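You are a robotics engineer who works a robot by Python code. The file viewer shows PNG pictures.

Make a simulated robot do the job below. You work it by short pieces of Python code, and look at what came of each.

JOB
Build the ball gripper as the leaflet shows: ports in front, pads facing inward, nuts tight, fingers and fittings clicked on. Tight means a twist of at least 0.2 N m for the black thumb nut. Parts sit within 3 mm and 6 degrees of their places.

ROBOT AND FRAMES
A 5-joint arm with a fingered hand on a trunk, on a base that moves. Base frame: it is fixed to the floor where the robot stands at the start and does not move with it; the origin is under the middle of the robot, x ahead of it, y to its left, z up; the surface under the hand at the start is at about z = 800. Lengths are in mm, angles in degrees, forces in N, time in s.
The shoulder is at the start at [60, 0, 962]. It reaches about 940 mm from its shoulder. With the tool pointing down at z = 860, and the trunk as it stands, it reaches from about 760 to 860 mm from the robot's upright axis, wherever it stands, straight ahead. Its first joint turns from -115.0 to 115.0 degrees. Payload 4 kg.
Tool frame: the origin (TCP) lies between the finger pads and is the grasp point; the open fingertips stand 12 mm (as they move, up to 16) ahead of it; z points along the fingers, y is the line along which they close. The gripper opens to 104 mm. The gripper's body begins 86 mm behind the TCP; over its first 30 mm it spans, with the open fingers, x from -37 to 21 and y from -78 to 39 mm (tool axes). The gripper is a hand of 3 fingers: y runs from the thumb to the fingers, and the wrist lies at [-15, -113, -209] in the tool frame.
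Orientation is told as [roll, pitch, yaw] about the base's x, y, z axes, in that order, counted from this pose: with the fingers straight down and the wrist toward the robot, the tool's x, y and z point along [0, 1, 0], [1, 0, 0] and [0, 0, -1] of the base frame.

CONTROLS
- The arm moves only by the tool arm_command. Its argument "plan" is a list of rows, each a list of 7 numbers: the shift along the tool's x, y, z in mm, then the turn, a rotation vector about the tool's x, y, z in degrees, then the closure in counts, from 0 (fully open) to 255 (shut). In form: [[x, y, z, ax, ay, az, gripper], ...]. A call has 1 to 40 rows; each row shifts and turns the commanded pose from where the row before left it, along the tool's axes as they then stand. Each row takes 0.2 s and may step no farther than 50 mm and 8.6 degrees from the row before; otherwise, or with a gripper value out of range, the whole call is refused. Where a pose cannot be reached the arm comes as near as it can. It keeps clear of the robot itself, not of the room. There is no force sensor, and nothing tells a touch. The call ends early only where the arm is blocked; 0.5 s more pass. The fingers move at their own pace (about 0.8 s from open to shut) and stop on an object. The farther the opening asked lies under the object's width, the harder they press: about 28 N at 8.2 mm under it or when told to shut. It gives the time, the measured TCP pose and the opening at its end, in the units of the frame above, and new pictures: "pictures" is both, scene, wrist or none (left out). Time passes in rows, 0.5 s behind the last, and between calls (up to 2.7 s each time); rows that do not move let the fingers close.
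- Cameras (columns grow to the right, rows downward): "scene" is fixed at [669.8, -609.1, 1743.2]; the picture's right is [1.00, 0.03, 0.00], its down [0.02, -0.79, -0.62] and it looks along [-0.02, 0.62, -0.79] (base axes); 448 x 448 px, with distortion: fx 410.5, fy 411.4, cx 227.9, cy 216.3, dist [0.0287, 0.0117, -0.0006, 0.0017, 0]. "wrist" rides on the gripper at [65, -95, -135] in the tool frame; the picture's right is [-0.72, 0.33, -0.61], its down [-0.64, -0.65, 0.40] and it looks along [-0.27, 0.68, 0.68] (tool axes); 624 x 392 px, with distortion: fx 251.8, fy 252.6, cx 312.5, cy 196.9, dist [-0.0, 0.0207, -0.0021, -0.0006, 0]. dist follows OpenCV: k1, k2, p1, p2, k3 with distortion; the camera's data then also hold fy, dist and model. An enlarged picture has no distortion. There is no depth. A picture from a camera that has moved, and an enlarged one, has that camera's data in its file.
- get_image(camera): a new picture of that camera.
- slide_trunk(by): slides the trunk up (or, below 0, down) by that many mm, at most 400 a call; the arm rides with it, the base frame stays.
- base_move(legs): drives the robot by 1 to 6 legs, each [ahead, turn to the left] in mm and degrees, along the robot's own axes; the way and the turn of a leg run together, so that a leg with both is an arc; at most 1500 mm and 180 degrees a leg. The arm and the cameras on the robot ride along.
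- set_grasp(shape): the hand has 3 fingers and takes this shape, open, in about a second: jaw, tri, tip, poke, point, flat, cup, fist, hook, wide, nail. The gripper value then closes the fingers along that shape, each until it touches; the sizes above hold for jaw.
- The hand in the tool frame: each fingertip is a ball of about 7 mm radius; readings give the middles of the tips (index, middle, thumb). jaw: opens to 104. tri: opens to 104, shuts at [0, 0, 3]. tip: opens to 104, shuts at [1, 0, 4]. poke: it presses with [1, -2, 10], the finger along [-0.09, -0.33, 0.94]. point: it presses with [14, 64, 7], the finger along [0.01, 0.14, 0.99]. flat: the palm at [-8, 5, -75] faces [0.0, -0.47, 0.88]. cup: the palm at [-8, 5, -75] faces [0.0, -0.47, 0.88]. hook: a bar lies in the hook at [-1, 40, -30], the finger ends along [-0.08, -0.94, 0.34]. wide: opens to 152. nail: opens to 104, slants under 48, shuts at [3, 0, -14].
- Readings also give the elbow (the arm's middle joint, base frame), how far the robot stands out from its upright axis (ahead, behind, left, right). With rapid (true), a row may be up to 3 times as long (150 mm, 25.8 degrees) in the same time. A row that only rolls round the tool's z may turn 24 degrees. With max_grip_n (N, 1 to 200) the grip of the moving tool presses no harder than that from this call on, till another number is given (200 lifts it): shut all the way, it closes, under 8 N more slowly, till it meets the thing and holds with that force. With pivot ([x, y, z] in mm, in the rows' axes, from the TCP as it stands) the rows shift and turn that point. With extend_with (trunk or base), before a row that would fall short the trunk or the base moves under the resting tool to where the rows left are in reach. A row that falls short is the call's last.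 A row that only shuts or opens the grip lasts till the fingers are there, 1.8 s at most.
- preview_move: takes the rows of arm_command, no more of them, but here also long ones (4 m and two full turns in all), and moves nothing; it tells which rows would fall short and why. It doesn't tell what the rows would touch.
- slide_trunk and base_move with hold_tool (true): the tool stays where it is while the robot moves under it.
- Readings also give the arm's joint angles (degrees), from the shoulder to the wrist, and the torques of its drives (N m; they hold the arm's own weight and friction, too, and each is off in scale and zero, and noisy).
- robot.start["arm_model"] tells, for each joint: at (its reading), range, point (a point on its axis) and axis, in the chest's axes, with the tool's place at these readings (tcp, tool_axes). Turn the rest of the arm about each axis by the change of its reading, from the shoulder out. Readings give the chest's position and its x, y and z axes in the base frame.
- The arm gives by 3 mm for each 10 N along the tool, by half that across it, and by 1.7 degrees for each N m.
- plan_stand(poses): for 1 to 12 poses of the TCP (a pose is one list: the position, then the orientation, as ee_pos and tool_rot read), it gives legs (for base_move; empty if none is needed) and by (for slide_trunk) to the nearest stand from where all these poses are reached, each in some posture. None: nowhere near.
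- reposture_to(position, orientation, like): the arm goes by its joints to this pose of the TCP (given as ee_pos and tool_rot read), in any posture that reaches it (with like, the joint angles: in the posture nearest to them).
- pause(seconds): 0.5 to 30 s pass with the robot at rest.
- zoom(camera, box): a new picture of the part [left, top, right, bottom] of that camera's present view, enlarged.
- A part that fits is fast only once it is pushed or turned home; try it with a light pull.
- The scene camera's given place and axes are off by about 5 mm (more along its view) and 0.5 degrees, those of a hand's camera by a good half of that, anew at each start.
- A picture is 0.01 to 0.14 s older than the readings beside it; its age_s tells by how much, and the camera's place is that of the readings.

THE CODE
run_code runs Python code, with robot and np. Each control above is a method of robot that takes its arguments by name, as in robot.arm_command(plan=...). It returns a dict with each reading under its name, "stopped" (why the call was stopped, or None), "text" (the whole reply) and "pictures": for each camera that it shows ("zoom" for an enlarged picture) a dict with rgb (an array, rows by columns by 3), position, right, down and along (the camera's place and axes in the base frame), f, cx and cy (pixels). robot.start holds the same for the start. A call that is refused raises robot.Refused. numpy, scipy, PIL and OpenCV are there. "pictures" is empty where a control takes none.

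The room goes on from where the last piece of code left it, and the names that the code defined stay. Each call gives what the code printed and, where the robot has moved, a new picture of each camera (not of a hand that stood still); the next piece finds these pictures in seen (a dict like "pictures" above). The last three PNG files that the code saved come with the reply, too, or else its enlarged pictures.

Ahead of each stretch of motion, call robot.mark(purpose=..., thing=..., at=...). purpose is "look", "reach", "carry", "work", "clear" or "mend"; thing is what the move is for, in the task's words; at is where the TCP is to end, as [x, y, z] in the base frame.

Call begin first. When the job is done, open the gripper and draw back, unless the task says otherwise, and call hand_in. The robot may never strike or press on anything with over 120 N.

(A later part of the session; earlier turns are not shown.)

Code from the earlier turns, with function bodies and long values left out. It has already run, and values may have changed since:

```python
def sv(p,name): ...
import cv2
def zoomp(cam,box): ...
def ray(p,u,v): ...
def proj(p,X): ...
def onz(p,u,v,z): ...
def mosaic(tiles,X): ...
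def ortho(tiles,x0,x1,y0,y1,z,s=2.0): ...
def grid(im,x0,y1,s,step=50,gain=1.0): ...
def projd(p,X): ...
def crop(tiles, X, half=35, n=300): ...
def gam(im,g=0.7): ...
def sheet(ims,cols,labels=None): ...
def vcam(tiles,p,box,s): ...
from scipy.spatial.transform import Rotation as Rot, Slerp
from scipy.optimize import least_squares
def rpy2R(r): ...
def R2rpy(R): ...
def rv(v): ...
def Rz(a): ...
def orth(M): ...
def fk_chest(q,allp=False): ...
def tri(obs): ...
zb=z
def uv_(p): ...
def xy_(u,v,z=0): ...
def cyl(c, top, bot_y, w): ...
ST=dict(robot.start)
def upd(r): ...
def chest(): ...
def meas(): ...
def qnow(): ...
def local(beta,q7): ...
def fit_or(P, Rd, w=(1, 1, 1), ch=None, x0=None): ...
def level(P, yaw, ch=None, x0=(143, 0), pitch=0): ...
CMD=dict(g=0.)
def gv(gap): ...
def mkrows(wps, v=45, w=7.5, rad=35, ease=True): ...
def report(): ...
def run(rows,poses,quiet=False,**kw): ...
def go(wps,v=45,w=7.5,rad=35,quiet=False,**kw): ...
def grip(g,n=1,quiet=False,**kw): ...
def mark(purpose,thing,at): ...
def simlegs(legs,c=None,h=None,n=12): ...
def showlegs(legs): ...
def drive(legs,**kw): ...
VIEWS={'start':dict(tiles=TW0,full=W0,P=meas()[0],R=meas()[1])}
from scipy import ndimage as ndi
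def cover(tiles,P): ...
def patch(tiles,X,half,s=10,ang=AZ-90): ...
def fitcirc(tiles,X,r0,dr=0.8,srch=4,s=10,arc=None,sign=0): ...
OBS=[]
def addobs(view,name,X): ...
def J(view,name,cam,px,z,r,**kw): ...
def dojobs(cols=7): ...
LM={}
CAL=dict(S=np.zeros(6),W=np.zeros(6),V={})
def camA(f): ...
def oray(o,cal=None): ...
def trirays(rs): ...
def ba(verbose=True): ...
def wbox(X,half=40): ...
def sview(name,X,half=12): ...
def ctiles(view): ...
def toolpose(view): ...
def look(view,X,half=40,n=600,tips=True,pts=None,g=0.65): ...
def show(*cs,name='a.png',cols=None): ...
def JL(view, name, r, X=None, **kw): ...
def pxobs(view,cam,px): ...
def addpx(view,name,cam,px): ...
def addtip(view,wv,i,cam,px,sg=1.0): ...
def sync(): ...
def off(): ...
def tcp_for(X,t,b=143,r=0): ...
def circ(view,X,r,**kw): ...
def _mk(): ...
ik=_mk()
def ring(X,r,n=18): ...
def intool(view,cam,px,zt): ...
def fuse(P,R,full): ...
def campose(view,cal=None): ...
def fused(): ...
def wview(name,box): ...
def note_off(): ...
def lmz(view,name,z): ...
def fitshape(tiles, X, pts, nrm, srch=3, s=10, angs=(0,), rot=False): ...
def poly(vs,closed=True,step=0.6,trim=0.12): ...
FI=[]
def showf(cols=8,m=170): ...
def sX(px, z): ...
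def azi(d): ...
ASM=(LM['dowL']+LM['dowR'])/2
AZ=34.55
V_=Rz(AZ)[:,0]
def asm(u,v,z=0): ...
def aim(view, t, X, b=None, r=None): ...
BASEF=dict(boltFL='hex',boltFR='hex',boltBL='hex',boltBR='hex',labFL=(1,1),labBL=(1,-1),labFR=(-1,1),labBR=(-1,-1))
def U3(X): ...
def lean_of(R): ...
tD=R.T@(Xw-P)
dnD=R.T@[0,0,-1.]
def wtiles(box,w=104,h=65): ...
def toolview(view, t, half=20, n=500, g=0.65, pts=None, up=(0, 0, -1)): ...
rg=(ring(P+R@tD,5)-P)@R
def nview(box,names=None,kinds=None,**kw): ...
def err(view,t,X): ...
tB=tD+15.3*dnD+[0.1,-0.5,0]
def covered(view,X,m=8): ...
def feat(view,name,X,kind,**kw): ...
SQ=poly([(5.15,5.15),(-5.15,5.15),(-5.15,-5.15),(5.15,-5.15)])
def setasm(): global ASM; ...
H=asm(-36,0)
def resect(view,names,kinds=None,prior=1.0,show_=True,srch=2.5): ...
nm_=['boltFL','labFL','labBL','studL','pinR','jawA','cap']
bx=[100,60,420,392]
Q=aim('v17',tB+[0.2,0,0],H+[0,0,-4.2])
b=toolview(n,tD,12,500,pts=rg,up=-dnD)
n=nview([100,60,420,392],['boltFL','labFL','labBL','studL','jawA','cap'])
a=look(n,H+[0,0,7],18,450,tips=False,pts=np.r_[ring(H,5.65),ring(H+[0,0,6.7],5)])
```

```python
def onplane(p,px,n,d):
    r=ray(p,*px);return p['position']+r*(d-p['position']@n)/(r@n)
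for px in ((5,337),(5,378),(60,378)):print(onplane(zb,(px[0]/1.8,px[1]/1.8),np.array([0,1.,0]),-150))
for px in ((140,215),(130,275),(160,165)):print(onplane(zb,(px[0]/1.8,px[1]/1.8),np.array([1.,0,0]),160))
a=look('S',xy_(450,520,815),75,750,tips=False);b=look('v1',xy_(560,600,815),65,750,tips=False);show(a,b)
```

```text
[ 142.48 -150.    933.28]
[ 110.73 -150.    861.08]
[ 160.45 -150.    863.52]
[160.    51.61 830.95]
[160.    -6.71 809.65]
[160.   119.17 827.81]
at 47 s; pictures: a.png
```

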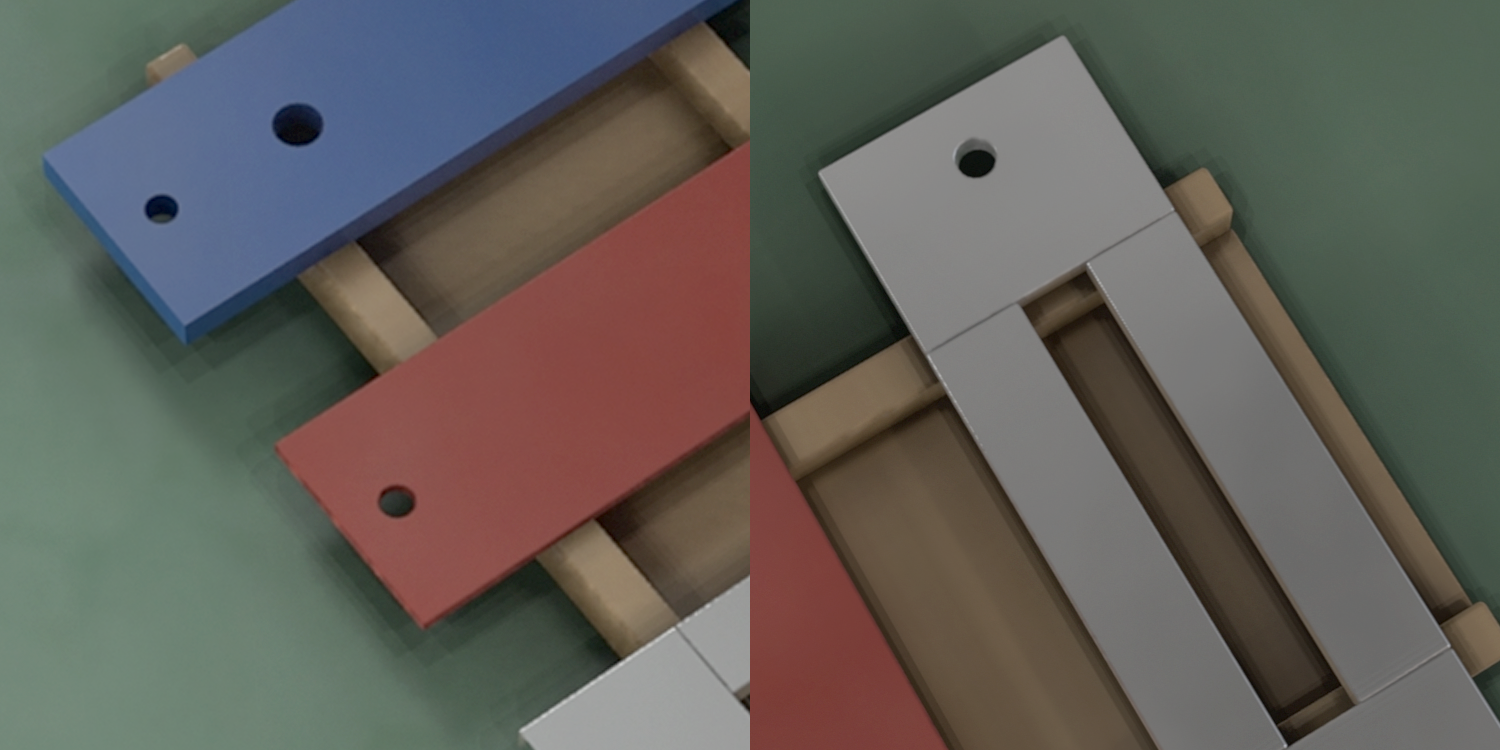

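```python
def trunk(by,**kw):
    r=upd(robot.slide_trunk(by=by,**kw));sync();report();print(ST['chest position']);return r
mark('clear','dowel',CMD['P']+[0,0,170])
trunk(170)
n=nview([100,150,460,392],['boltFL','labFL','labBL','labFR','labBR','boltFR','jawA','studL']);sview('S20',[asm(-80,0),asm(80,0)],10)
pts_=np.r_[ring(asm(-36,0,6.6),5),ring(asm(36,0,6.6),5)]
a=look(n,asm(0,0,5),55,600,tips=False,pts=pts_);b=look('S20',asm(0,0,5),55,600,tips=False,pts=pts_,g=0.9);show(a,b)
def plan_legs(target,head,shape):
    # shape(x)->legs with 3 unknowns
    def f(x):
        c,h=simlegs(shape(x),n=1)[-1];return np.r_[uv_(c)-target,(h-AZ-head)*5]
    return f
f=plan_legs([-150,340],0,lambda x:[[x[0],x[1]],[x[2],x[3]],[x[4],0]])
s=least_squares(lambda x:np.r_[f(x),(x[2]-100)*1,(x[4]-230)*1],[-560,-35,100,98,230]);x=s.x;LEGS=[[x[0],x[1]],[x[2],x[3]],[x[4],0]];print(LEGS);showlegs(LEGS)
```

```text
t 49.1 P [ 447.7  274.4 1044.1] uv [ 27.9  524.36] P-cmd [0. 0. 0.] rot err [-0.06 -0.05 -0.02] gap 20.0 tips [[0.0, 16.4, 3.4], [-9.5, -2.9, -46.9], [0.0, -17.5, 2.9]] stop None
[285.0, -228.8, 1131.9]
resect [-0.92  0.89 -0.21 -0.07  0.03  0.03] {'boltFL': 0.04, 'labFL': 0.03, 'labBL': 0.04, 'jawA': 0.32, 'studL': 0.2}
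[[np.float64(-586.9013288192531), np.float64(-45.80417443556462)], [np.float64(100.0), np.float64(108.36970130442916)], [np.float64(230.0), 0]]
max v chest 510.0 column 300.0
hand [(-34, 528), (-92, 548), (-143, 583), (-434, 527), (-635, 311), (-671, 17), (-671, 94), (-671, 171), (-671, 247)]
end [-150.  340.] heading 0.0 shoulder [-150.  400.]
at 49 s; pictures: scene, wrist, a.png
```

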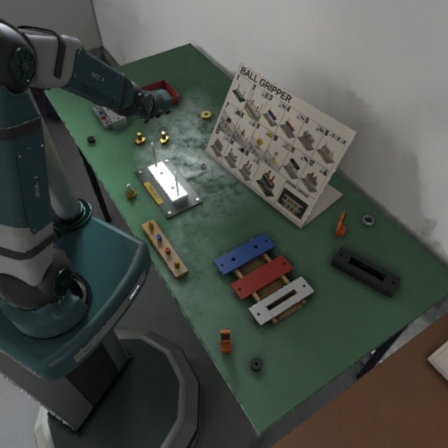

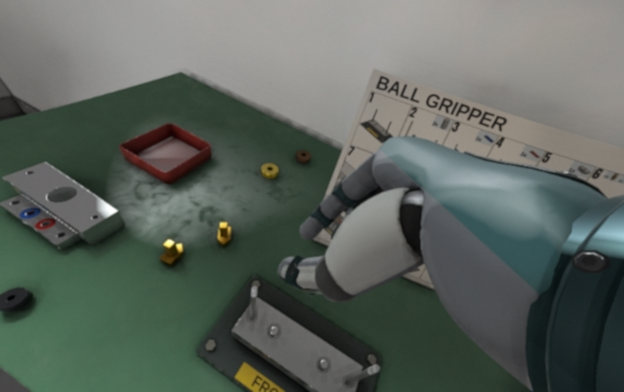

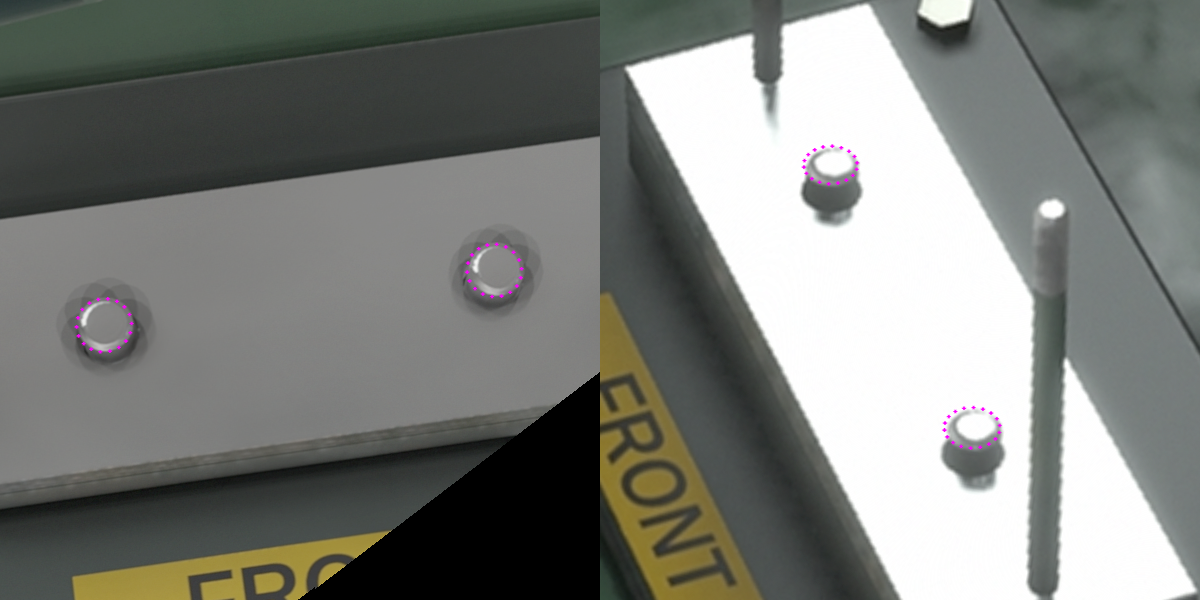

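```python
BASEF['pinL']=4.85;LM['pinL']=asm(-36,0,6.5)
def rect(L,W,step=2.0): return poly([(L/2,W/2),(-L/2,W/2),(-L/2,-W/2),(L/2,-W/2)],step=step)
PL={}
for nm,X,z_ in (('blue',(402,572),824.8),('red',(486,570),818.8),('cover',(566,570),820.8)):
    cs=ctiles('S');out=[]
    for sg in(-1,1):
        Xo,r_,im=fitcirc(cs,xy_(X[0]+sg*1.5,X[1]+sg*70,z_),3.5,dr=0.1,srch=7);out.append(Xo)
    PL[nm]=(np.mean(out,0),azi(out[1]-out[0]));print(nm,U3(PL[nm][0]),PL[nm][1]-AZ,np.linalg.norm(out[1]-out[0]))
mark('reach','blue plate',PL['blue'][0])
drive(LEGS[:2]);
```

```text
blue [398.07 574.66 824.8 ] 0.03147380972834668 139.71874770732606
red [480.68 574.64 818.8 ] -2.7230617813939446 138.98105711349746
cover [558.86 572.93 820.8 ] -1.546668718744229 134.58227181929013
base [-155.77  116.73] 1131.8 heading 0.31
t 57.0 P [-367.1  566.4 1044.2] uv [-674.7    18.86] P-cmd [0. 0. 0.] rot err [ 0.03  0.02 -0.23] gap 20.0 tips [[0.0, 16.4, 3.4], [-9.5, -2.9, -46.9], [0.0, -17.5, 2.9]] stop None
at 57 s; pictures: scene, wrist
```

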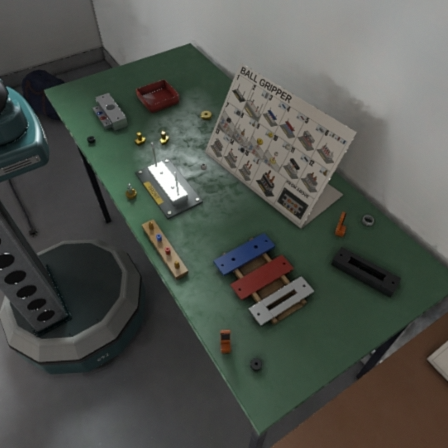

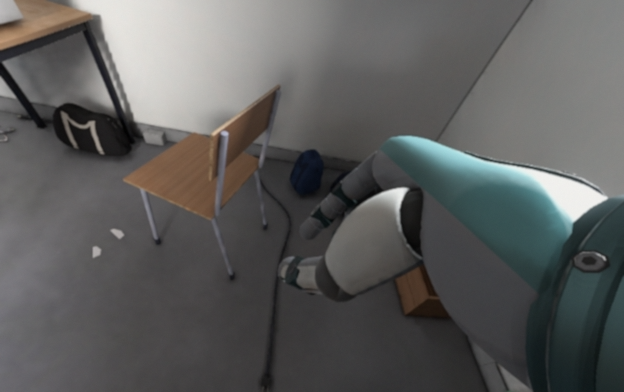

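```python
def und(p,px):
    K=np.array([[p['f'],0,p['cx']],[0,p['fy'],p['cy']],[0,0,1]]);x,y=cv2.undistortPoints(np.array([[px]],float),K,np.array(p['dist']))[0,0]
    d=p['right']*x+p['down']*y+p['along'];return d/np.linalg.norm(d)
w=seen['wrist']
for px in((232,275),(158,240),(265,227),(267,380)):
    d=und(w,px);print(uv_(w['position']-d*w['position'][2]/d[2]))
def shape(s):
    upd(robot.set_grasp(shape=s));CMD['g']=0.
def arcwps(Pe,b,r,g=None,n=6,zmid=None,rmid=None):
    c,h=chest();S=c+Rz(h)@[60,0,0];A=Rz(-h)@(CMD['P']-S);Bq=Rz(-h)@(np.array(Pe)-S);out=[]
    a0,a1=np.arctan2(A[1],A[0]),np.arctan2(Bq[1],Bq[0]);r0,r1=np.hypot(*A[:2]),np.hypot(*Bq[:2])
    for t in np.arange(1,n+1)/n:
        k=4*t*(1-t);an=a0+(a1-a0)*t;rr=r0+(r1-r0)*t;z=CMD['P'][2]+(Pe[2]-CMD['P'][2])*t
        if rmid:rr+=k*(rmid-(r0+r1)/2)
        if zmid:z+=k*(zmid-(CMD['P'][2]+Pe[2])/2)
        p=S+Rz(h)@[rr*np.cos(an),rr*np.sin(an),0];p[2]=z
        out.append((p,CMD['b']+(b-CMD['b'])*t,CMD['r']+(r-CMD['r'])*t,None if g is None else CMD['g']+(g-CMD['g'])*t))
    return out
c,h=chest();fw=345-uv_(c)[1];ch2=simlegs([[fw,0]])[-1]
Xb=PL['blue'][0]+[0,0,-3]+10*V_
br=level(Xb,AZ-90,ch2);q,Rb,ok=ik(Xb,*br,ch2);print(br,q,ok,lean_of(Rb))
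Pe=Xb-(ch2[0]-c)+[0,0,150]
shape('jaw')
go(arcwps(Pe,*br,gv(72),n=10,rmid=480,zmid=1020),v=49,w=8.3,rad=80)
drive([[fw,0]]);
```

```text
[-1139.27  -163.16]
[-1283.92  -552.91]
[-1443.16   -46.8 ]
[-736.84   57.8 ]
[141.39  19.4 ] [ 74.94  48.08 107.46 -14.15  19.4 ] True 11.970072834836605
t 65.5 P [ 515.1 -129.1  970.5] uv [398.46 351.04] P-cmd [-4.9  -2.33 -1.3 ] rot err [-0.2  -0.06 -0.28] gap 72.6 tips [[5.5, 42.4, 4.4], [-10.7, 43.2, 4.3], [0.2, -43.8, 3.3]] stop None
base [-156.85  345.97] 1133.7 heading 0.06
t 67.4 P [703.2   0.  970.6] uv [398.8  579.18] P-cmd [0. 0. 0.] rot err [0.01 0.01 0.01] gap 72.6 tips [[5.5, 42.4, 4.4], [-10.7, 43.2, 4.3], [0.2, -43.8, 3.3]] stop None
at 67 s; pictures: scene, wrist
```

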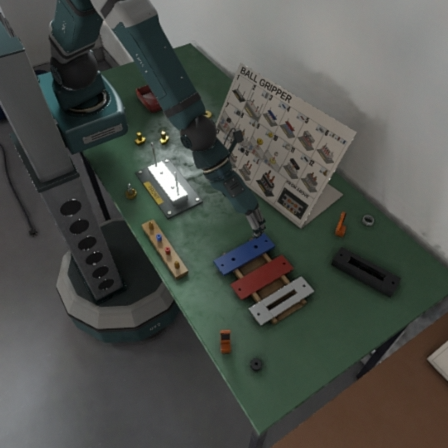

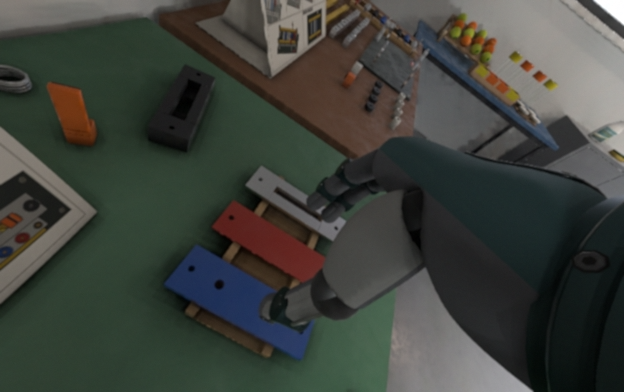

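```python
def seg(a,b,step=3.0,trim=1.5,faces=None):
    a=np.array(a,float);b=np.array(b,float);L=np.linalg.norm(b-a);d=(b-a)/L
    return [(a+d*t,d,faces) for t in np.linspace(trim,L-trim,max(2,int(L/step)))]
def circ3(c,r,n=20,faces=None,side=0):
    out=[]
    for t in np.arange(n)*2*np.pi/n:
        e=np.array([np.cos(t),np.sin(t),0]);out.append((np.array(c,float)+r*e,np.array([-e[1],e[0],0]),[side*e] if side else faces))
    return out
def boxm(x0,x1,y0,y1,z0,z1,step=3.0,bottom=True,vert=True,top=True):
    vs=[(x0,y0),(x1,y0),(x1,y1),(x0,y1)];ns=[(0,-1,0),(1,0,0),(0,1,0),(-1,0,0)];out=[]
    for i in range(4):
        a,b=vs[i],vs[(i+1)%4]
        if top:out+=seg((*a,z1),(*b,z1),step)
        if bottom:out+=seg((*a,z0),(*b,z0),step,faces=[ns[i]])
        if vert and z1-z0>5:out+=seg((*a,z0),(*a,z1),step,faces=[ns[i],ns[i-1]])
    return out
def handcaps(view):
    P,R=toolpose(view);t=VIEWS[view]['tips'];C=[]
    C+=[(t[2],t[2]+[0,-6,-18],11),(t[2]+[0,-6,-18],np.array([3,-45,-65.])+[0,(t[2][1]+20)*0.3,0],15),(np.array([3,-45,-65.]),np.array([0,-50,-105.]),23),(np.array([-8,30,-85.]),np.array([-10,-50,-135.]),34)]
    for i,xm in((0,13),(1,-12)):
        if t[i][2]>-20:C+=[(t[i],np.array([(t[i][0]+xm)/2,t[i][1]*0.6+34,-36]),10.5),(np.array([(t[i][0]+xm)/2,t[i][1]*0.6+34,-36]),np.array([xm,48,-78.]),12)]
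        else:C+=[(t[i],np.array([-11,20,-38.]),12),(np.array([-11,20,-38.]),np.array([xm,48,-78.]),12)]
    return [(P+R@a,P+R@b,r) for a,b,r in C]
def hidden(c,X,caps):
    h=np.zeros(len(X),bool);d=X-c;L=np.linalg.norm(d,axis=1);d=d/L[:,None]
    for a,b,r in caps:
        for t in np.linspace(0,1,12):
            q=a+(b-a)*t-c;s=d@q;h|=(np.linalg.norm(q-s[:,None]*d,axis=1)<r)&(s<L+r)
    return h
def fitmodel(views,model,P0,R0,sig=(3,3,3,2,2,2),ranges=(3,1.5,0.7),hand=True,caps=(),draw=True,half=None,n=700,keep=None):
    Xm=np.array([m[0] for m in model]);Tm=np.array([m[1] for m in model]);x=np.zeros(6);P0=np.array(P0,float)
    pose=lambda x:(P0+x[:3],rv(x[3:])@R0);CT={v:ctiles(v) for v in views}
    for rg_ in ranges:
        P,R=pose(x);X=P+Xm@R.T;T=Tm@R.T;D=[]
        for v in views:
            c=CT[v][0]['position'];vis=np.array([m[2] is None or any((R@np.array(f,float))@(c-xx)>0.08*np.linalg.norm(c-xx) for f in m[2]) for m,xx in zip(model,X)])
            cp=list(caps)+(handcaps(v) if hand and 'tips' in VIEWS[v] else [])
            vis&=~hidden(c,X,cp)
            if keep is not None:vis&=keep(v,Xm)
            i=np.where(vis)[0]
            if not len(i):continue
            N=np.cross(T[i],X[i]-c);N/=np.linalg.norm(N,axis=1)[:,None];s=np.arange(-rg_-0.6,rg_+0.61,0.06)
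            im=np.mean([mosaic(CT[v],X[i][:,None]+N[:,None]*s[None,:,None]+T[i][:,None]*k).astype(float) for k in(-0.5,-0.25,0,0.25,0.5)],0)
            okk=(im.sum(-1)>0).all(1);g=np.linalg.norm(ndi.gaussian_filter1d(np.sqrt(im),2.5 if v[0]=='S' else 1.6,axis=1,order=1),axis=-1)
            sc=np.sqrt(g)*np.exp(-0.5*(s/(rg_*0.9))**2)*(np.abs(s)<=rg_)*((g>=np.roll(g,1,1))&(g>=np.roll(g,-1,1)));j=sc.argmax(1);gm=g[np.arange(len(i)),j]
            wj=np.clip(g-0.6*gm[:,None],0,None)*(np.abs(s[None]-s[j][:,None])<0.3)+1e-12;so=(wj*s).sum(1)/wj.sum(1)
            w=np.minimum(gm/0.06,1)*okk*(sc.max(1)>0);D.append((v,i,N,X[i]+N*so[:,None],w))
        def res(x,raw=False):
            P,R=pose(x);e=[((P+Xm[i]@R.T-E)*N).sum(1) for v,i,N,E,w in D]
            if raw:return e
            k=max(0.15,rg_/6);e=np.concatenate([ee*np.sqrt(d[4]) for ee,d in zip(e,D)])/k;return np.r_[0.5*np.sign(e)*np.sqrt(np.log1p(e*e)),x/np.array(sig)]
        sol=least_squares(res,x);x=sol.x
    P,R=pose(x);es=res(x,True);sd=np.sqrt(np.diag(np.linalg.inv(sol.jac.T@sol.jac)))
    print('fit d',x,'sd',sd,[(d[0],len(e),int((np.abs(e)<0.25).sum())) for d,e in zip(D,es)])
    ims=[]
    if draw:
        ctr=P+R@(Xm.max(0)+Xm.min(0))/2;hf=half or np.linalg.norm(Xm.max(0)-Xm.min(0))/2*1.1
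        for d,e in zip(D,es):
            c=crop(CT[d[0]],ctr,hf,n);im=gam(c['rgb'],0.65).copy()
            for uv,ee in zip(proj(c,P+Xm[d[1]]@R.T),e):cv2.circle(im,(int(uv[0]*16),int(uv[1]*16)),18,(0,255,0) if abs(ee)<0.25 else (255,0,255),-1,cv2.LINE_AA,4)
            ims.append(im)
        show(*ims)
    return P,R
def platem(th,dow=False,slot=False,L=166,W=50):
    m=boxm(-L/2,L/2,-W/2,W/2,-th,0,bottom=th>3)+circ3((70,0,0),3.55,14)+circ3((-70,0,0),3.55,14)
    if dow:m+=circ3((36,0,0),5.65)+circ3((-36,0,0),5.65)
    return m
n=nview([20,40,400,392]);
fb=fitmodel([n,'S'],platem(8,True),PL['blue'][0],Rz(PL['blue'][1]),sig=(3,3,3,.3,.3,2));print(U3(fb[0]),azi(fb[1][:,0])-AZ)
```

```text
fit d [-0.49  1.44 -2.78  0.35  0.25 -0.02] sd [0.05 0.04 0.05 0.11 0.09 0.03] [('v21', 200, 128), ('S', 287, 222)]
[396.6  575.07 822.02] 0.010674150537298033
at 67 s; pictures: a.png
```

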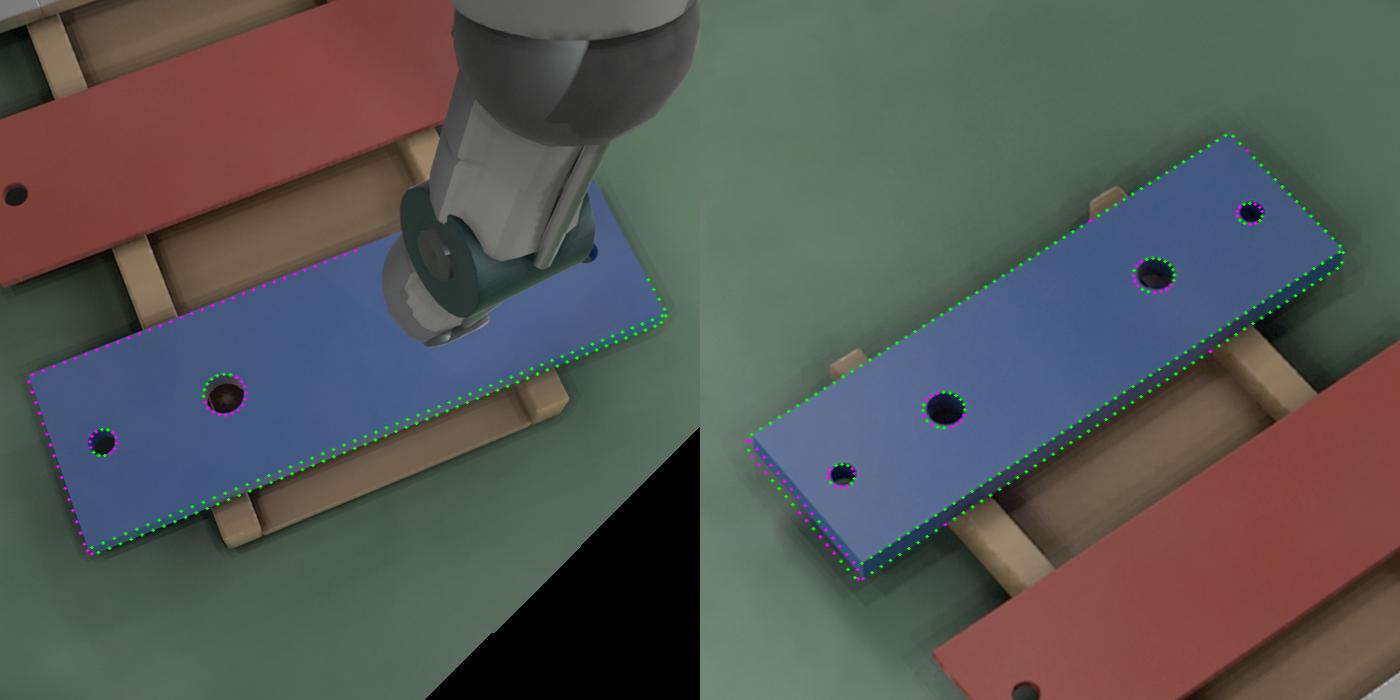

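```python
def fitmodel(views,model,P0,R0,sig=(3,3,3,2,2,2),ranges=(3,1.5,0.7),hand=True,caps=(),draw=True,half=None,n=700,keep=None,dims=None,dsig=1.0,ctr=None,quiet=False):
    Dm=np.zeros((0,1,3))
    if dims is not None:
        dims=np.array(dims,float);mf=model;model=mf(*dims);Xm0=np.array([m[0] for m in model]);Dm=np.array([(np.array([m[0] for m in mf(*(dims+1e-6*e))])-Xm0)/1e-6 for e in np.eye(len(dims))])
    Xm0=np.array([m[0] for m in model]);Tm=np.array([m[1] for m in model]);x=np.zeros(6+len(Dm));P0=np.array(P0,float)
    XM=lambda x:Xm0+(np.tensordot(x[6:],Dm,1) if len(Dm) else 0)
    pose=lambda x:(P0+x[:3],rv(x[3:6])@R0);CT={v:ctiles(v) for v in views};sg=np.r_[sig,np.ones(len(Dm))*dsig]
    for rg_ in ranges:
        P,R=pose(x);X=P+XM(x)@R.T;T=Tm@R.T;D=[]
        for v in views:
            c=CT[v][0]['position'];vis=np.array([m[2] is None or any((R@np.array(f,float))@(c-xx)>0.08*np.linalg.norm(c-xx) for f in m[2]) for m,xx in zip(model,X)])
            cp=list(caps)+(handcaps(v) if hand and 'tips' in VIEWS[v] else [])
            vis&=~hidden(c,X,cp)
            if keep is not None:vis&=keep(v,Xm0)
            i=np.where(vis)[0]
            if not len(i):continue
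            N=np.cross(T[i],X[i]-c);N/=np.linalg.norm(N,axis=1)[:,None];s=np.arange(-rg_-0.6,rg_+0.61,0.06);ts=cover(CT[v],X[i]) or CT[v][:1]
            im=np.mean([mosaic(ts,X[i][:,None]+N[:,None]*s[None,:,None]+T[i][:,None]*k).astype(float) for k in(-0.45,-0.15,0.15,0.45)],0)
            okk=(im.sum(-1)>0).all(1);g=np.linalg.norm(ndi.gaussian_filter1d(np.sqrt(im),2.5 if v[0]=='S' else 1.6,axis=1,order=1),axis=-1)
            sc=np.sqrt(g)*np.exp(-0.5*(s/(rg_*0.9))**2)*(np.abs(s)<=rg_)*((g>=np.roll(g,1,1))&(g>=np.roll(g,-1,1)));j=sc.argmax(1);gm=g[np.arange(len(i)),j]
            wj=np.clip(g-0.6*gm[:,None],0,None)*(np.abs(s[None]-s[j][:,None])<0.3)+1e-12;so=(wj*s).sum(1)/wj.sum(1)
            w=np.minimum(gm/0.06,1)*okk*(sc.max(1)>0);k=w>0;D.append((v,i[k],N[k],(X[i]+N*so[:,None])[k],w[k]))
        def res(x,raw=False):
            P,R=pose(x);Xm=XM(x);e=[((P+Xm[i]@R.T-E)*N).sum(1) for v,i,N,E,w in D]
            if raw:return e
            k=max(0.15,rg_/6);e=np.concatenate([ee*np.sqrt(d[4]) for ee,d in zip(e,D)])/k;return np.r_[0.5*np.sign(e)*np.sqrt(np.log1p(e*e)),x/sg]
        sol=least_squares(res,x);x=sol.x
    P,R=pose(x);es=res(x,True);sd=np.sqrt(np.diag(np.linalg.inv(sol.jac.T@sol.jac)));Xm=XM(x)
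    if not quiet:print('fit d',x[:6],'sd',sd[:6],[(d[0],len(e),int((np.abs(e)<0.25).sum())) for d,e in zip(D,es)],'' if dims is None else dims+x[6:])
    FIT['ims']=[]
    if draw:
        ct=P+R@((Xm.max(0)+Xm.min(0))/2 if ctr is None else np.array(ctr,float));hf=half or np.linalg.norm(Xm.max(0)-Xm.min(0))/2*1.1
        for d,e in zip(D,es):
            c=crop(CT[d[0]],ct,hf,n);im=gam(c['rgb'],0.65).copy()
            for uv,ee in zip(proj(c,P+Xm[d[1]]@R.T),e):cv2.circle(im,(int(uv[0]*16),int(uv[1]*16)),18,(0,255,0) if abs(ee)<0.25 else (255,0,255),-1,cv2.LINE_AA,4)
            FIT['ims'].append(im)
        show(*FIT['ims'])
    return P,R
FIT={}
def platem(L=164,W=50,th=8,hs=70,hr=3.5,dow=False,sl=None):
    m=boxm(-L/2,L/2,-W/2,W/2,-th,0,bottom=th>3,step=3.07)+circ3((hs,0,0),hr,14)+circ3((-hs,0,0),hr,14)
    if dow:m+=circ3((36,0,0),5.4)+circ3((-36,0,0),5.4)
    if sl:m+=boxm(-sl[0],sl[0],-sl[1],sl[1],-1,0,bottom=False,step=3.07)
    return m
PF={}
PF['blue']=fitmodel([n,'S'],lambda *d:platem(*d,dow=True),*fb,sig=(3,3,3,.1,.1,2),dims=[164,50,8,70,3.5],draw=False,ranges=(1.5,0.7,0.5))
PF['red']=fitmodel([n,'S','v1'],lambda L,W,hs,hr:platem(L,W,2,hs,hr),PL['red'][0]+[0,0,-2],Rz(PL['red'][1]),sig=(3,3,3,.1,.1,2),dims=[164,50,70,3.5],draw=False,ranges=(3,1.5,0.7,0.5))
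PF['cover']=fitmodel([n,'S','v1'],lambda L,W,th,hs,hr,a,b:platem(L,W,th,hs,hr,sl=(a,b)),(LM['covB']+LM['covF'])/2,Rz(azi(LM['covB']-LM['covF'])),sig=(3,3,3,.1,.1,2),dims=[164,50,4,70,3.5,44,7],ranges=(3,1.5,0.7,0.5),n=500)
for k,(P,R) in PF.items():print(k,U3(P),azi(R[:,0])-AZ)
```

```text
fit d [ 0.49  0.22  0.3  -0.11 -0.15 -0.02] sd [0.03 0.03 0.07 0.08 0.06 0.03] [('v21', 195, 179), ('S', 281, 251)] [164.03  50.27   8.05  70.02   3.32]
fit d [ 0.33  1.44 -0.87 -0.   -0.01 -0.2 ] sd [0.06 0.05 0.09 0.09 0.08 0.05] [('v21', 110, 73), ('S', 144, 100), ('v1', 104, 69)] [164.6   49.95  69.64   3.61]
fit d [-0.05 -0.24  0.41 -0.04 -0.01  0.16] sd [0.03 0.02 0.04 0.07 0.05 0.02] [('v21', 205, 194), ('S', 299, 298), ('v1', 212, 172)] [163.9   50.04   5.65  70.     3.55  43.92   6.79]
blue [396.7  575.6  822.32] -0.005075636024599817
red [479.68 575.73 815.93] -2.9212044787787583
cover [556.96 575.56 820.97] 0.06543997065378448
at 67 s; pictures: a.png
```

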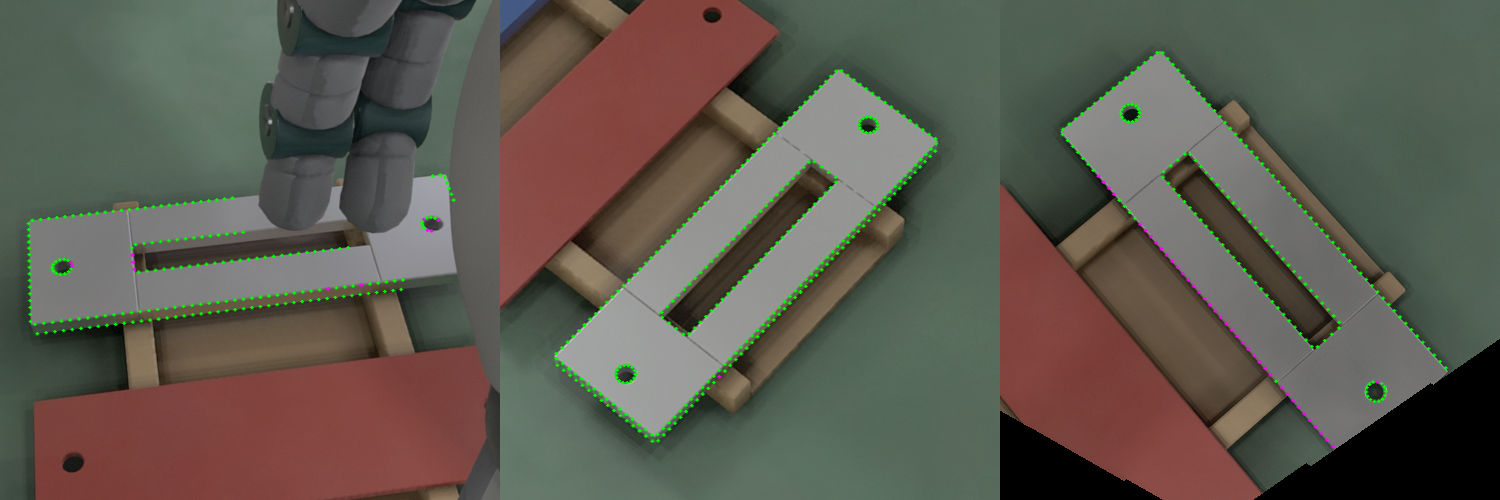

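```python
MB=platem(164,50.1,8,70,3.4,dow=True)
Pb,Rb=PF['blue'];yawb=azi(Rb[:,0])-90
JAW=np.array([-1,0,4.0])
Xg=Pb+[0,0,-3.0];br=level(Xg,yawb);Pg=tcp_for(Xg,JAW,*br)
mark('reach','blue plate',Pg)
Q=aim(n,JAW,Xg,*br)
go([(Q+[0,0,40],*br,gv(66)),(Q,)],v=35,rad=20)
n=nview([100,100,420,392])
def relfit(n,model,P0,R0,**kw):
    P,R=fitmodel([n],model,P0,R0,**kw);Pt,Rt=toolpose(n);return Rt.T@(P-Pt),Rt.T@R
tb,rb=relfit(n,MB,Pb,Rb,sig=(2,2,2,.1,.1,.3),n=600)
Pt,Rt=toolpose(n);print('grip point in plate frame',rb.T@(JAW-tb),'y axis',rb.T@[0,1,0])
```

```text
t 69.1 P [698.8  -0.6 822.5] uv [396.8  575.21] P-cmd [-0.63 -1.05 -0.45] rot err [ 0.08 -0.11 -0.03] gap 67.2 tips [[6.5, 40.2, 3.5], [-11.0, 39.7, 3.7], [-0.2, -41.5, 2.6]] stop None
Traceback (most recent call last):
  File "code53", line 12, in <module>
    tb,rb=relfit(n,MB,Pb,Rb,sig=(2,2,2,.1,.1,.3),n=600)
          ~~~~~~^^^^^^^^^^^^^^^^^^^^^^^^^^^^^^^^^^^^^^^
TypeError: relfit() got multiple values for argument 'n'
at 69 s; pictures: scene, wrist, a.png
```

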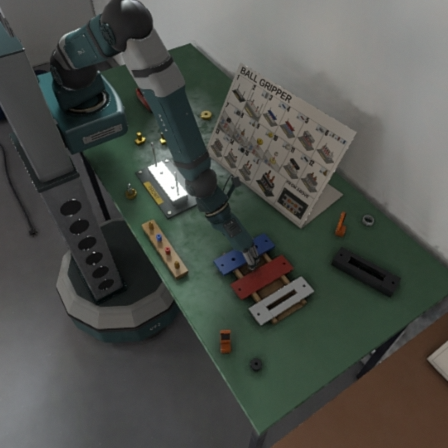

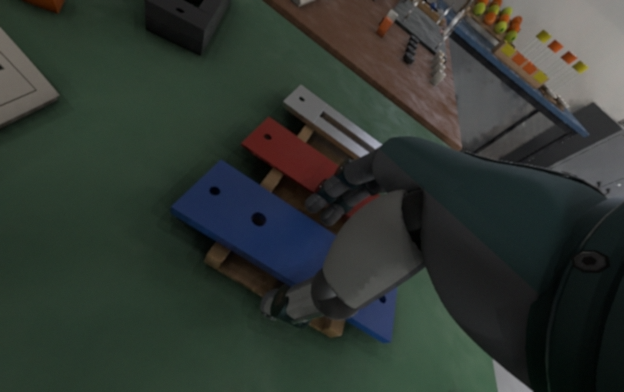

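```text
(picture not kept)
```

```python
def relfit(view,model,P0,R0,**kw):
    P,R=fitmodel([view],model,P0,R0,**kw);Pt,Rt=toolpose(view);return Rt.T@(P-Pt),Rt.T@R
tb,rb=relfit(n,MB,Pb,Rb,sig=(2,2,2,.1,.1,.3),draw=False)
gp=rb.T@(JAW-tb);print('grip point in plate frame',gp,'y axis',rb.T@[0,1,0])
if abs(gp[2]+3)<1.3 and abs(gp[1])<2:
    grip(gv(53),quiet=True,max_grip_n=20);grip(255)
    n=nview([100,100,420,392])
    tb,rb=relfit(n,MB,Pb,Rb,sig=(2,2,2,2,2,2),n=600)
    print('grip point in plate frame',rb.T@(JAW-tb),'y axis',rb.T@[0,1,0])
```

```text
fit d [-0.29  0.02  0.29 -0.03 -0.    0.06] sd [0.14 0.11 0.25 0.09 0.09 0.1 ] [('v22', 134, 133)] 
grip point in plate frame [ 0.29 -1.55 -3.74] y axis [-0. -1.  0.]
t 71.3 P [700.1   0.8 823.5] uv [396.39 577.08] P-cmd [0.67 0.35 0.55] rot err [ 0.08 -0.11 -0.03] gap 42.7 tips [[5.5, 28.8, 4.6], [-11.0, 29.0, 4.1], [0.4, -30.0, 3.9]] stop None
fit d [ 0.59  1.05  0.66 -0.21 -0.14  0.03] sd [0.21 0.23 0.54 0.33 0.37 0.22] [('v23', 119, 119)] 
grip point in plate frame [-0.23 -1.54 -3.8 ] y axis [-0. -1.  0.]
at 71 s; pictures: scene, wrist, a.png
```

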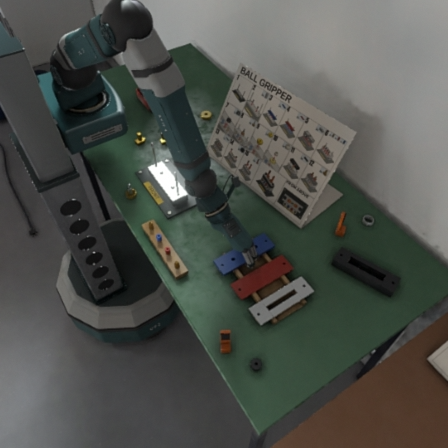

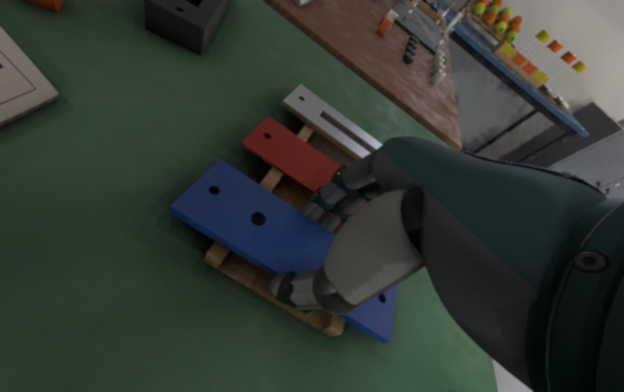

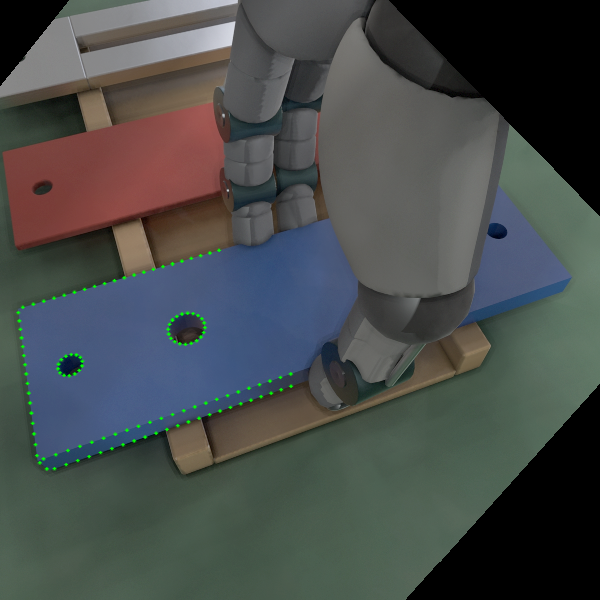

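```python
HPOLY=np.array([(378,150),(385,134),(440,138),(520,155),(575,170),(640,190),(640,400),(484,400),(446,322),(422,274),(360,311),(325,305),(318,250),(341,211),(372,182)],np.float32)
def handcaps(view):
    P,R=toolpose(view);t=VIEWS[view]['tips'];C=[]
    C+=[(t[2],t[2]+[0,-5,-17],10.5),(t[2]+[0,-5,-17],np.array([1,t[2][1]*0.6-22,-52.]),11.5)]
    if view[0]=='S':C+=[(np.array([2,-40,-55.]),np.array([0,-50,-105.]),20),(np.array([-8,30,-85.]),np.array([-10,-50,-135.]),32),(np.array([-15,-70,-150.]),np.array([-15,-113,-209.]),48)]
    for i,xm in((0,13),(1,-12)):
        if t[i][2]>-20:k=np.array([(t[i][0]+xm)/2,t[i][1]*0.6+30,-36]);C+=[(t[i],k,10),(k,np.array([xm,48,-78.]),12)]
        else:C+=[(t[i],np.array([-11,20,-38.]),12),(np.array([-11,20,-38.]),np.array([xm,48,-78.]),12)]
    out=[(P+R@a,P+R@b,r) for a,b,r in C]
    if view[0]!='S':out.append(('poly',view,0))
    return out
def hidden(c,X,caps):
    h=np.zeros(len(X),bool);d=X-c;L=np.linalg.norm(d,axis=1);d=d/L[:,None]
    for a,b,r in caps:
        if isinstance(a,str):
            cc,A=campose(b);e=(X-cc)@A;uv=e[:,:2]/e[:,2:]*252+[312.5,196.9];h|=np.array([cv2.pointPolygonTest(HPOLY,(float(u),float(v)),False)>0 for u,v in uv]);continue
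        for t in np.linspace(0,1,12):
            q=a+(b-a)*t-c;s=d@q;h|=(np.linalg.norm(q-s[:,None]*d,axis=1)<r)&(s<L+r)
    return h
tb,rb=relfit(n,MB,Pb,Rb,sig=(2,2,2,2,2,2),draw=False)
def part_goal(t,r,X,Rp,ch=None,w=(1,1,1),dR=np.eye(3)):
    # tool pose that puts the held part (t,r in the tool) at X,Rp
    Rd=dR.T@Rp@r.T;P=X-dR@Rd@t;x,e=fit_or(P,Rd,w,ch);P=X-dR@ik(P,*x,ch)[1]@t;return P,x,e
def arc_for(t,r,X,Rp,rad,b=None):
    # base arc (length, turn) after which the held part is level at X with the arm radius rad
    def f(x):
        ch=simlegs([x],n=1)[-1];P=X-Rp@r.T@t;R=ik(P,CMD['b'],CMD['r'],ch)[1]@r;S=ch[0]+Rz(ch[1])@[60,0,0]
        return [azi(Rp.T@R[:,0])*10,np.linalg.norm((P-S)[:2])-rad]
    return f
Rasm=Rz(AZ-90)
Rg=Rasm@Rz(180)
s=least_squares(arc_for(tb,rb,asm(0,0,130),Rg,520),[-600,90]);print(s.x,s.fun);LEG=[list(s.x)]
ch2=simlegs(LEG)[-1];Pe,x,e=part_goal(tb,rb,asm(0,0,130),Rg,ch2);print(x,e,ik(Pe,*x,ch2)[0],qnow())
c,h=chest();Pl=c+Rz(h-ch2[1])@(Pe-ch2[0]);print(U3(Pl))
sv_=CMD['P'].copy();CMD['P']=Pl;showlegs(LEG);CMD['P']=sv_
```

```text
fit d [ 0.54  1.11  0.81 -0.26 -0.03 -0.03] sd [0.12 0.06 0.13 0.27 0.12 0.1 ] [('v23', 168, 166)] 
[-614.14  110.47] [ 0. -0.]
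[141.48  18.38] [-0.05 -0.06 -0.06] [ 96.06  21.64 123.07  -3.23  18.38] [ 75.5  47.5 108.3 -14.2  18.4]
[362.26 377.08 965.42]
max v chest 462.0 column 279.0
hand [(304, 491), (188, 547), (63, 523)]
end [273.73  47.99] heading 110.6 shoulder [217.57  26.89]
at 71 s; pictures: none, as the robot has not moved
```

```python
def plan_arc(t,r,X,Rg,turn,L0=-600):
    s=least_squares(lambda x:arc_for(t,r,X,Rg,0)([x[0],turn])[:1],[L0]);leg=[[float(s.x[0]),turn]]
    ch2=simlegs(leg)[-1];Pe,x,e=part_goal(t,r,X,Rg,ch2);c,h=chest();Pl=c+Rz(h-ch2[1])@(Pe-ch2[0]);print(leg,ik(Pe,*x,ch2)[0],'lift to',U3(Pl))
    sv_=CMD['P'].copy();CMD['P']=Pl;showlegs(leg);CMD['P']=sv_;return leg,Pl
for tn in (90,95):LEG,Pl=plan_arc(tb,rb,asm(0,0,130),Rg,tn)
```

```text
[[-743.374925709365, 90]] [75.59 41.95 86.95 12.58 18.38] lift to [493.17 600.33 965.42]
max v chest 452.0 column 263.0
hand [(343, 655), (185, 626), (63, 523)]
end [ 317.44 -126.75] heading 90.1 shoulder [ 257.44 -126.88]
[[-703.6939867546691, 95]] [80.59 35.48 98.8   7.2  18.38] lift to [461.63 535.19 965.42]
max v chest 455.0 column 268.0
hand [(334, 609), (186, 605), (63, 523)]
end [305.48 -76.32] heading 95.1 shoulder [245.72 -81.68]
at 71 s; pictures: none, as the robot has not moved
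```

```python
LEG,Pl=plan_arc(tb,rb,asm(0,0,130),Rg,100)
mark('carry','blue plate',asm(0,0,8))
P0=CMD['P'].copy()
go([(P0+[0,0,70],),(Pl,)],v=35,rad=50)
drive(LEG)
n=nview([60,40,480,392],['boltFL','boltFR','labFL','labBL','labFR','labBR','jawA','jawB','cap'],srch=3.5)
sview('S24',[asm(-90,0,140),asm(90,0,140),asm(-90,0,0),asm(90,0,0)],8)
def heldfit(vs,model,t,r,**kw):
    Pt,Rt=toolpose(vs[0]);P,R=fitmodel(vs,model,Pt+Rt@t,Rt@r,**kw);return Rt.T@(P-Pt),Rt.T@R
def perr(view,t,r,X,Rp):
    Pt,Rt=toolpose(view);e=Rasm.T@(Pt+Rt@t-X);a=Rasm.T@Rot.from_matrix(Rt@r@Rp.T).as_rotvec(degrees=True);print(view,'part error uvz',e,'rot',a);return e,a
tb,rb=heldfit([n,'S24'],MB,tb,rb,sig=(2,2,2,2,2,2),n=600);perr(n,tb,rb,asm(0,0,130),Rg);
```

```text
[[-670.0137421933276, 100]] [ 85.59  30.26 108.17   3.06  18.38] lift to [429.88 477.55 965.42]
max v chest 458.0 column 272.0
hand [(324, 567), (187, 585), (63, 523)]
end [294.53 -31.61] heading 100.1 shoulder [235.47 -42.16]
t 73.1 P [636.7 -85.6 965.6] uv [431.59 475.86] P-cmd [-0.42 -2.37  0.18] rot err [-0.17 -0.11 -0.16] gap 41.6 tips [[5.6, 29.1, 4.4], [-10.9, 29.9, 3.9], [0.4, -30.0, 3.9]] stop None
base [295.92 -48.96] 1130.9 heading 98.06
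t 78.2 P [473.1 220.8 964.8] uv [ 86.45 514.88] P-cmd [0. 0. 0.] rot err [0.1  0.02 0.24] gap 41.3 tips [[5.8, 29.4, 4.6], [-11.1, 29.1, 4.2], [0.4, -30.0, 3.9]] stop None
resect [-0.13 -0.11  0.1  -0.06  0.03  0.  ] {'boltFL': 0.02, 'boltFR': 0.04, 'labFL': 0.02, 'labBL': 0.03, 'labFR': 0.02, 'labBR': 0.01, 'jawB': 0.13, 'cap': 0.17}
fit d [ 0.39  0.17 -0.24 -0.91 -0.5   0.42] sd [0.05 0.08 0.12 0.09 0.17 0.06] [('v24', 166, 162), ('S24', 151, 96)] 
v24 part error uvz [23.17 -7.91 -0.06] rot [ 0.03 -1.11 -1.7 ]
at 78 s; pictures: scene, wrist, a.png
```

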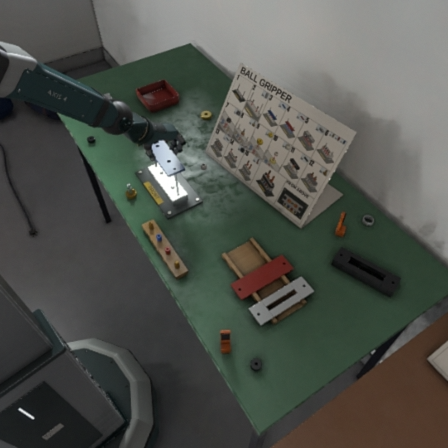

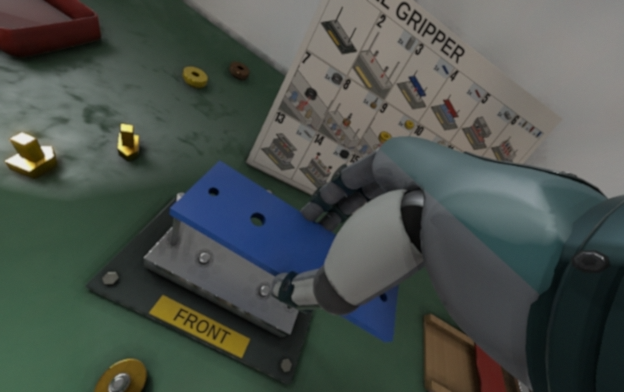

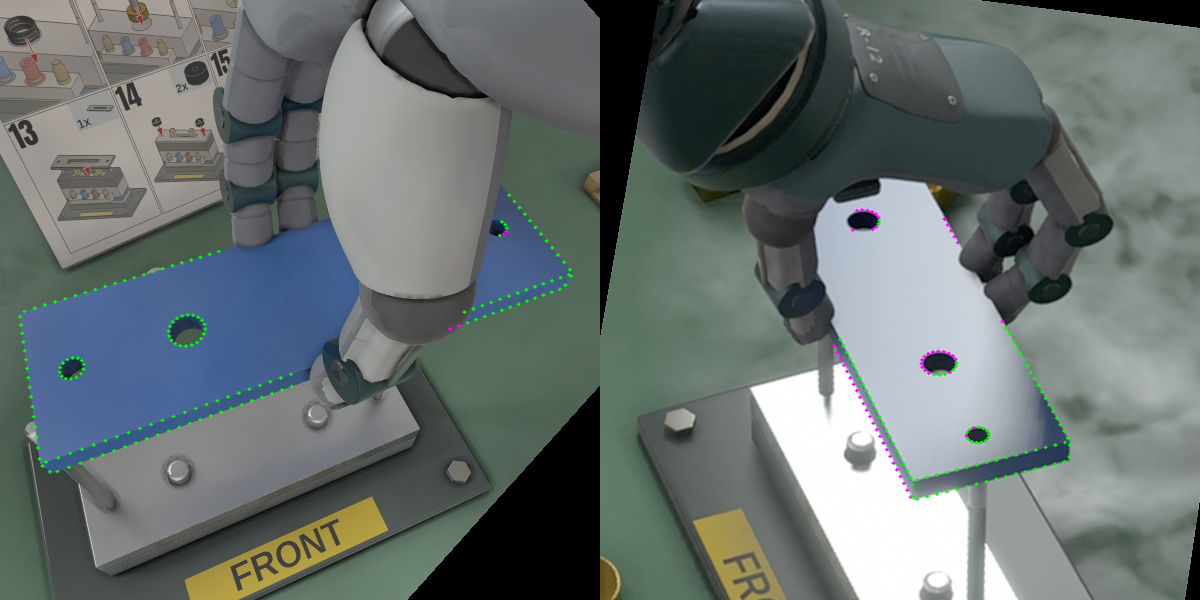

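```python
def goal(view,t,r,X,Rp,w=(1,1,3)):
    P,R=toolpose(view);dR=R@CMD['R'].T;Q,x,e=part_goal(t,r,X,Rp,None,w,dR);Q=Q-(P-CMD['P']);print('goal',x,'left over rot',Rasm.T@e);return Q,x
Q,x=goal(n,tb,rb,asm(0,0,105),Rg)
go([(Q+[0,0,12],*x),(Q,)],v=14,rad=8)
FULL=['boltFL','boltFR','labFL','labBL','labFR','labBR','jawA','jawB','cap']
n=nview([10,40,440,392],FULL);sview('S25',[asm(-90,0,110),asm(90,0,110),asm(-90,0,80),asm(90,0,80)],8)
tb,rb=heldfit([n,'S25'],MB,tb,rb,sig=(1,1,1,1,1,1),n=600,ranges=(1.5,0.7));perr(n,tb,rb,asm(0,0,105),Rg);
```

```text
goal [141.17  18.8 ] left over rot [ 0.19 -0.75 -0.06]
t 79.4 P [467.7 244.  941.6] uv [ 64.28 523.59] P-cmd [ 1.24 -0.4   1.73] rot err [ 0.11  0.07 -0.03] gap 41.3 tips [[5.8, 29.4, 4.6], [-11.1, 29.1, 4.2], [0.4, -30.0, 3.9]] stop None
resect [-0.41  0.55 -0.46 -0.01  0.    0.01] {'boltFL': 0.02, 'labFL': 0.04, 'labBL': 0.04, 'labFR': 0.03, 'labBR': 0.05, 'jawA': 0.08, 'jawB': 0.26, 'cap': 0.04}
fit d [-0.1   0.21  0.1  -0.08  0.19 -0.49] sd [0.05 0.08 0.12 0.09 0.16 0.06] [('v25', 166, 165), ('S25', 151, 93)] 
v25 part error uvz [0.41 0.37 0.48] rot [ 0.04 -0.66 -0.85]
at 79 s; pictures: scene, wrist, a.png
```

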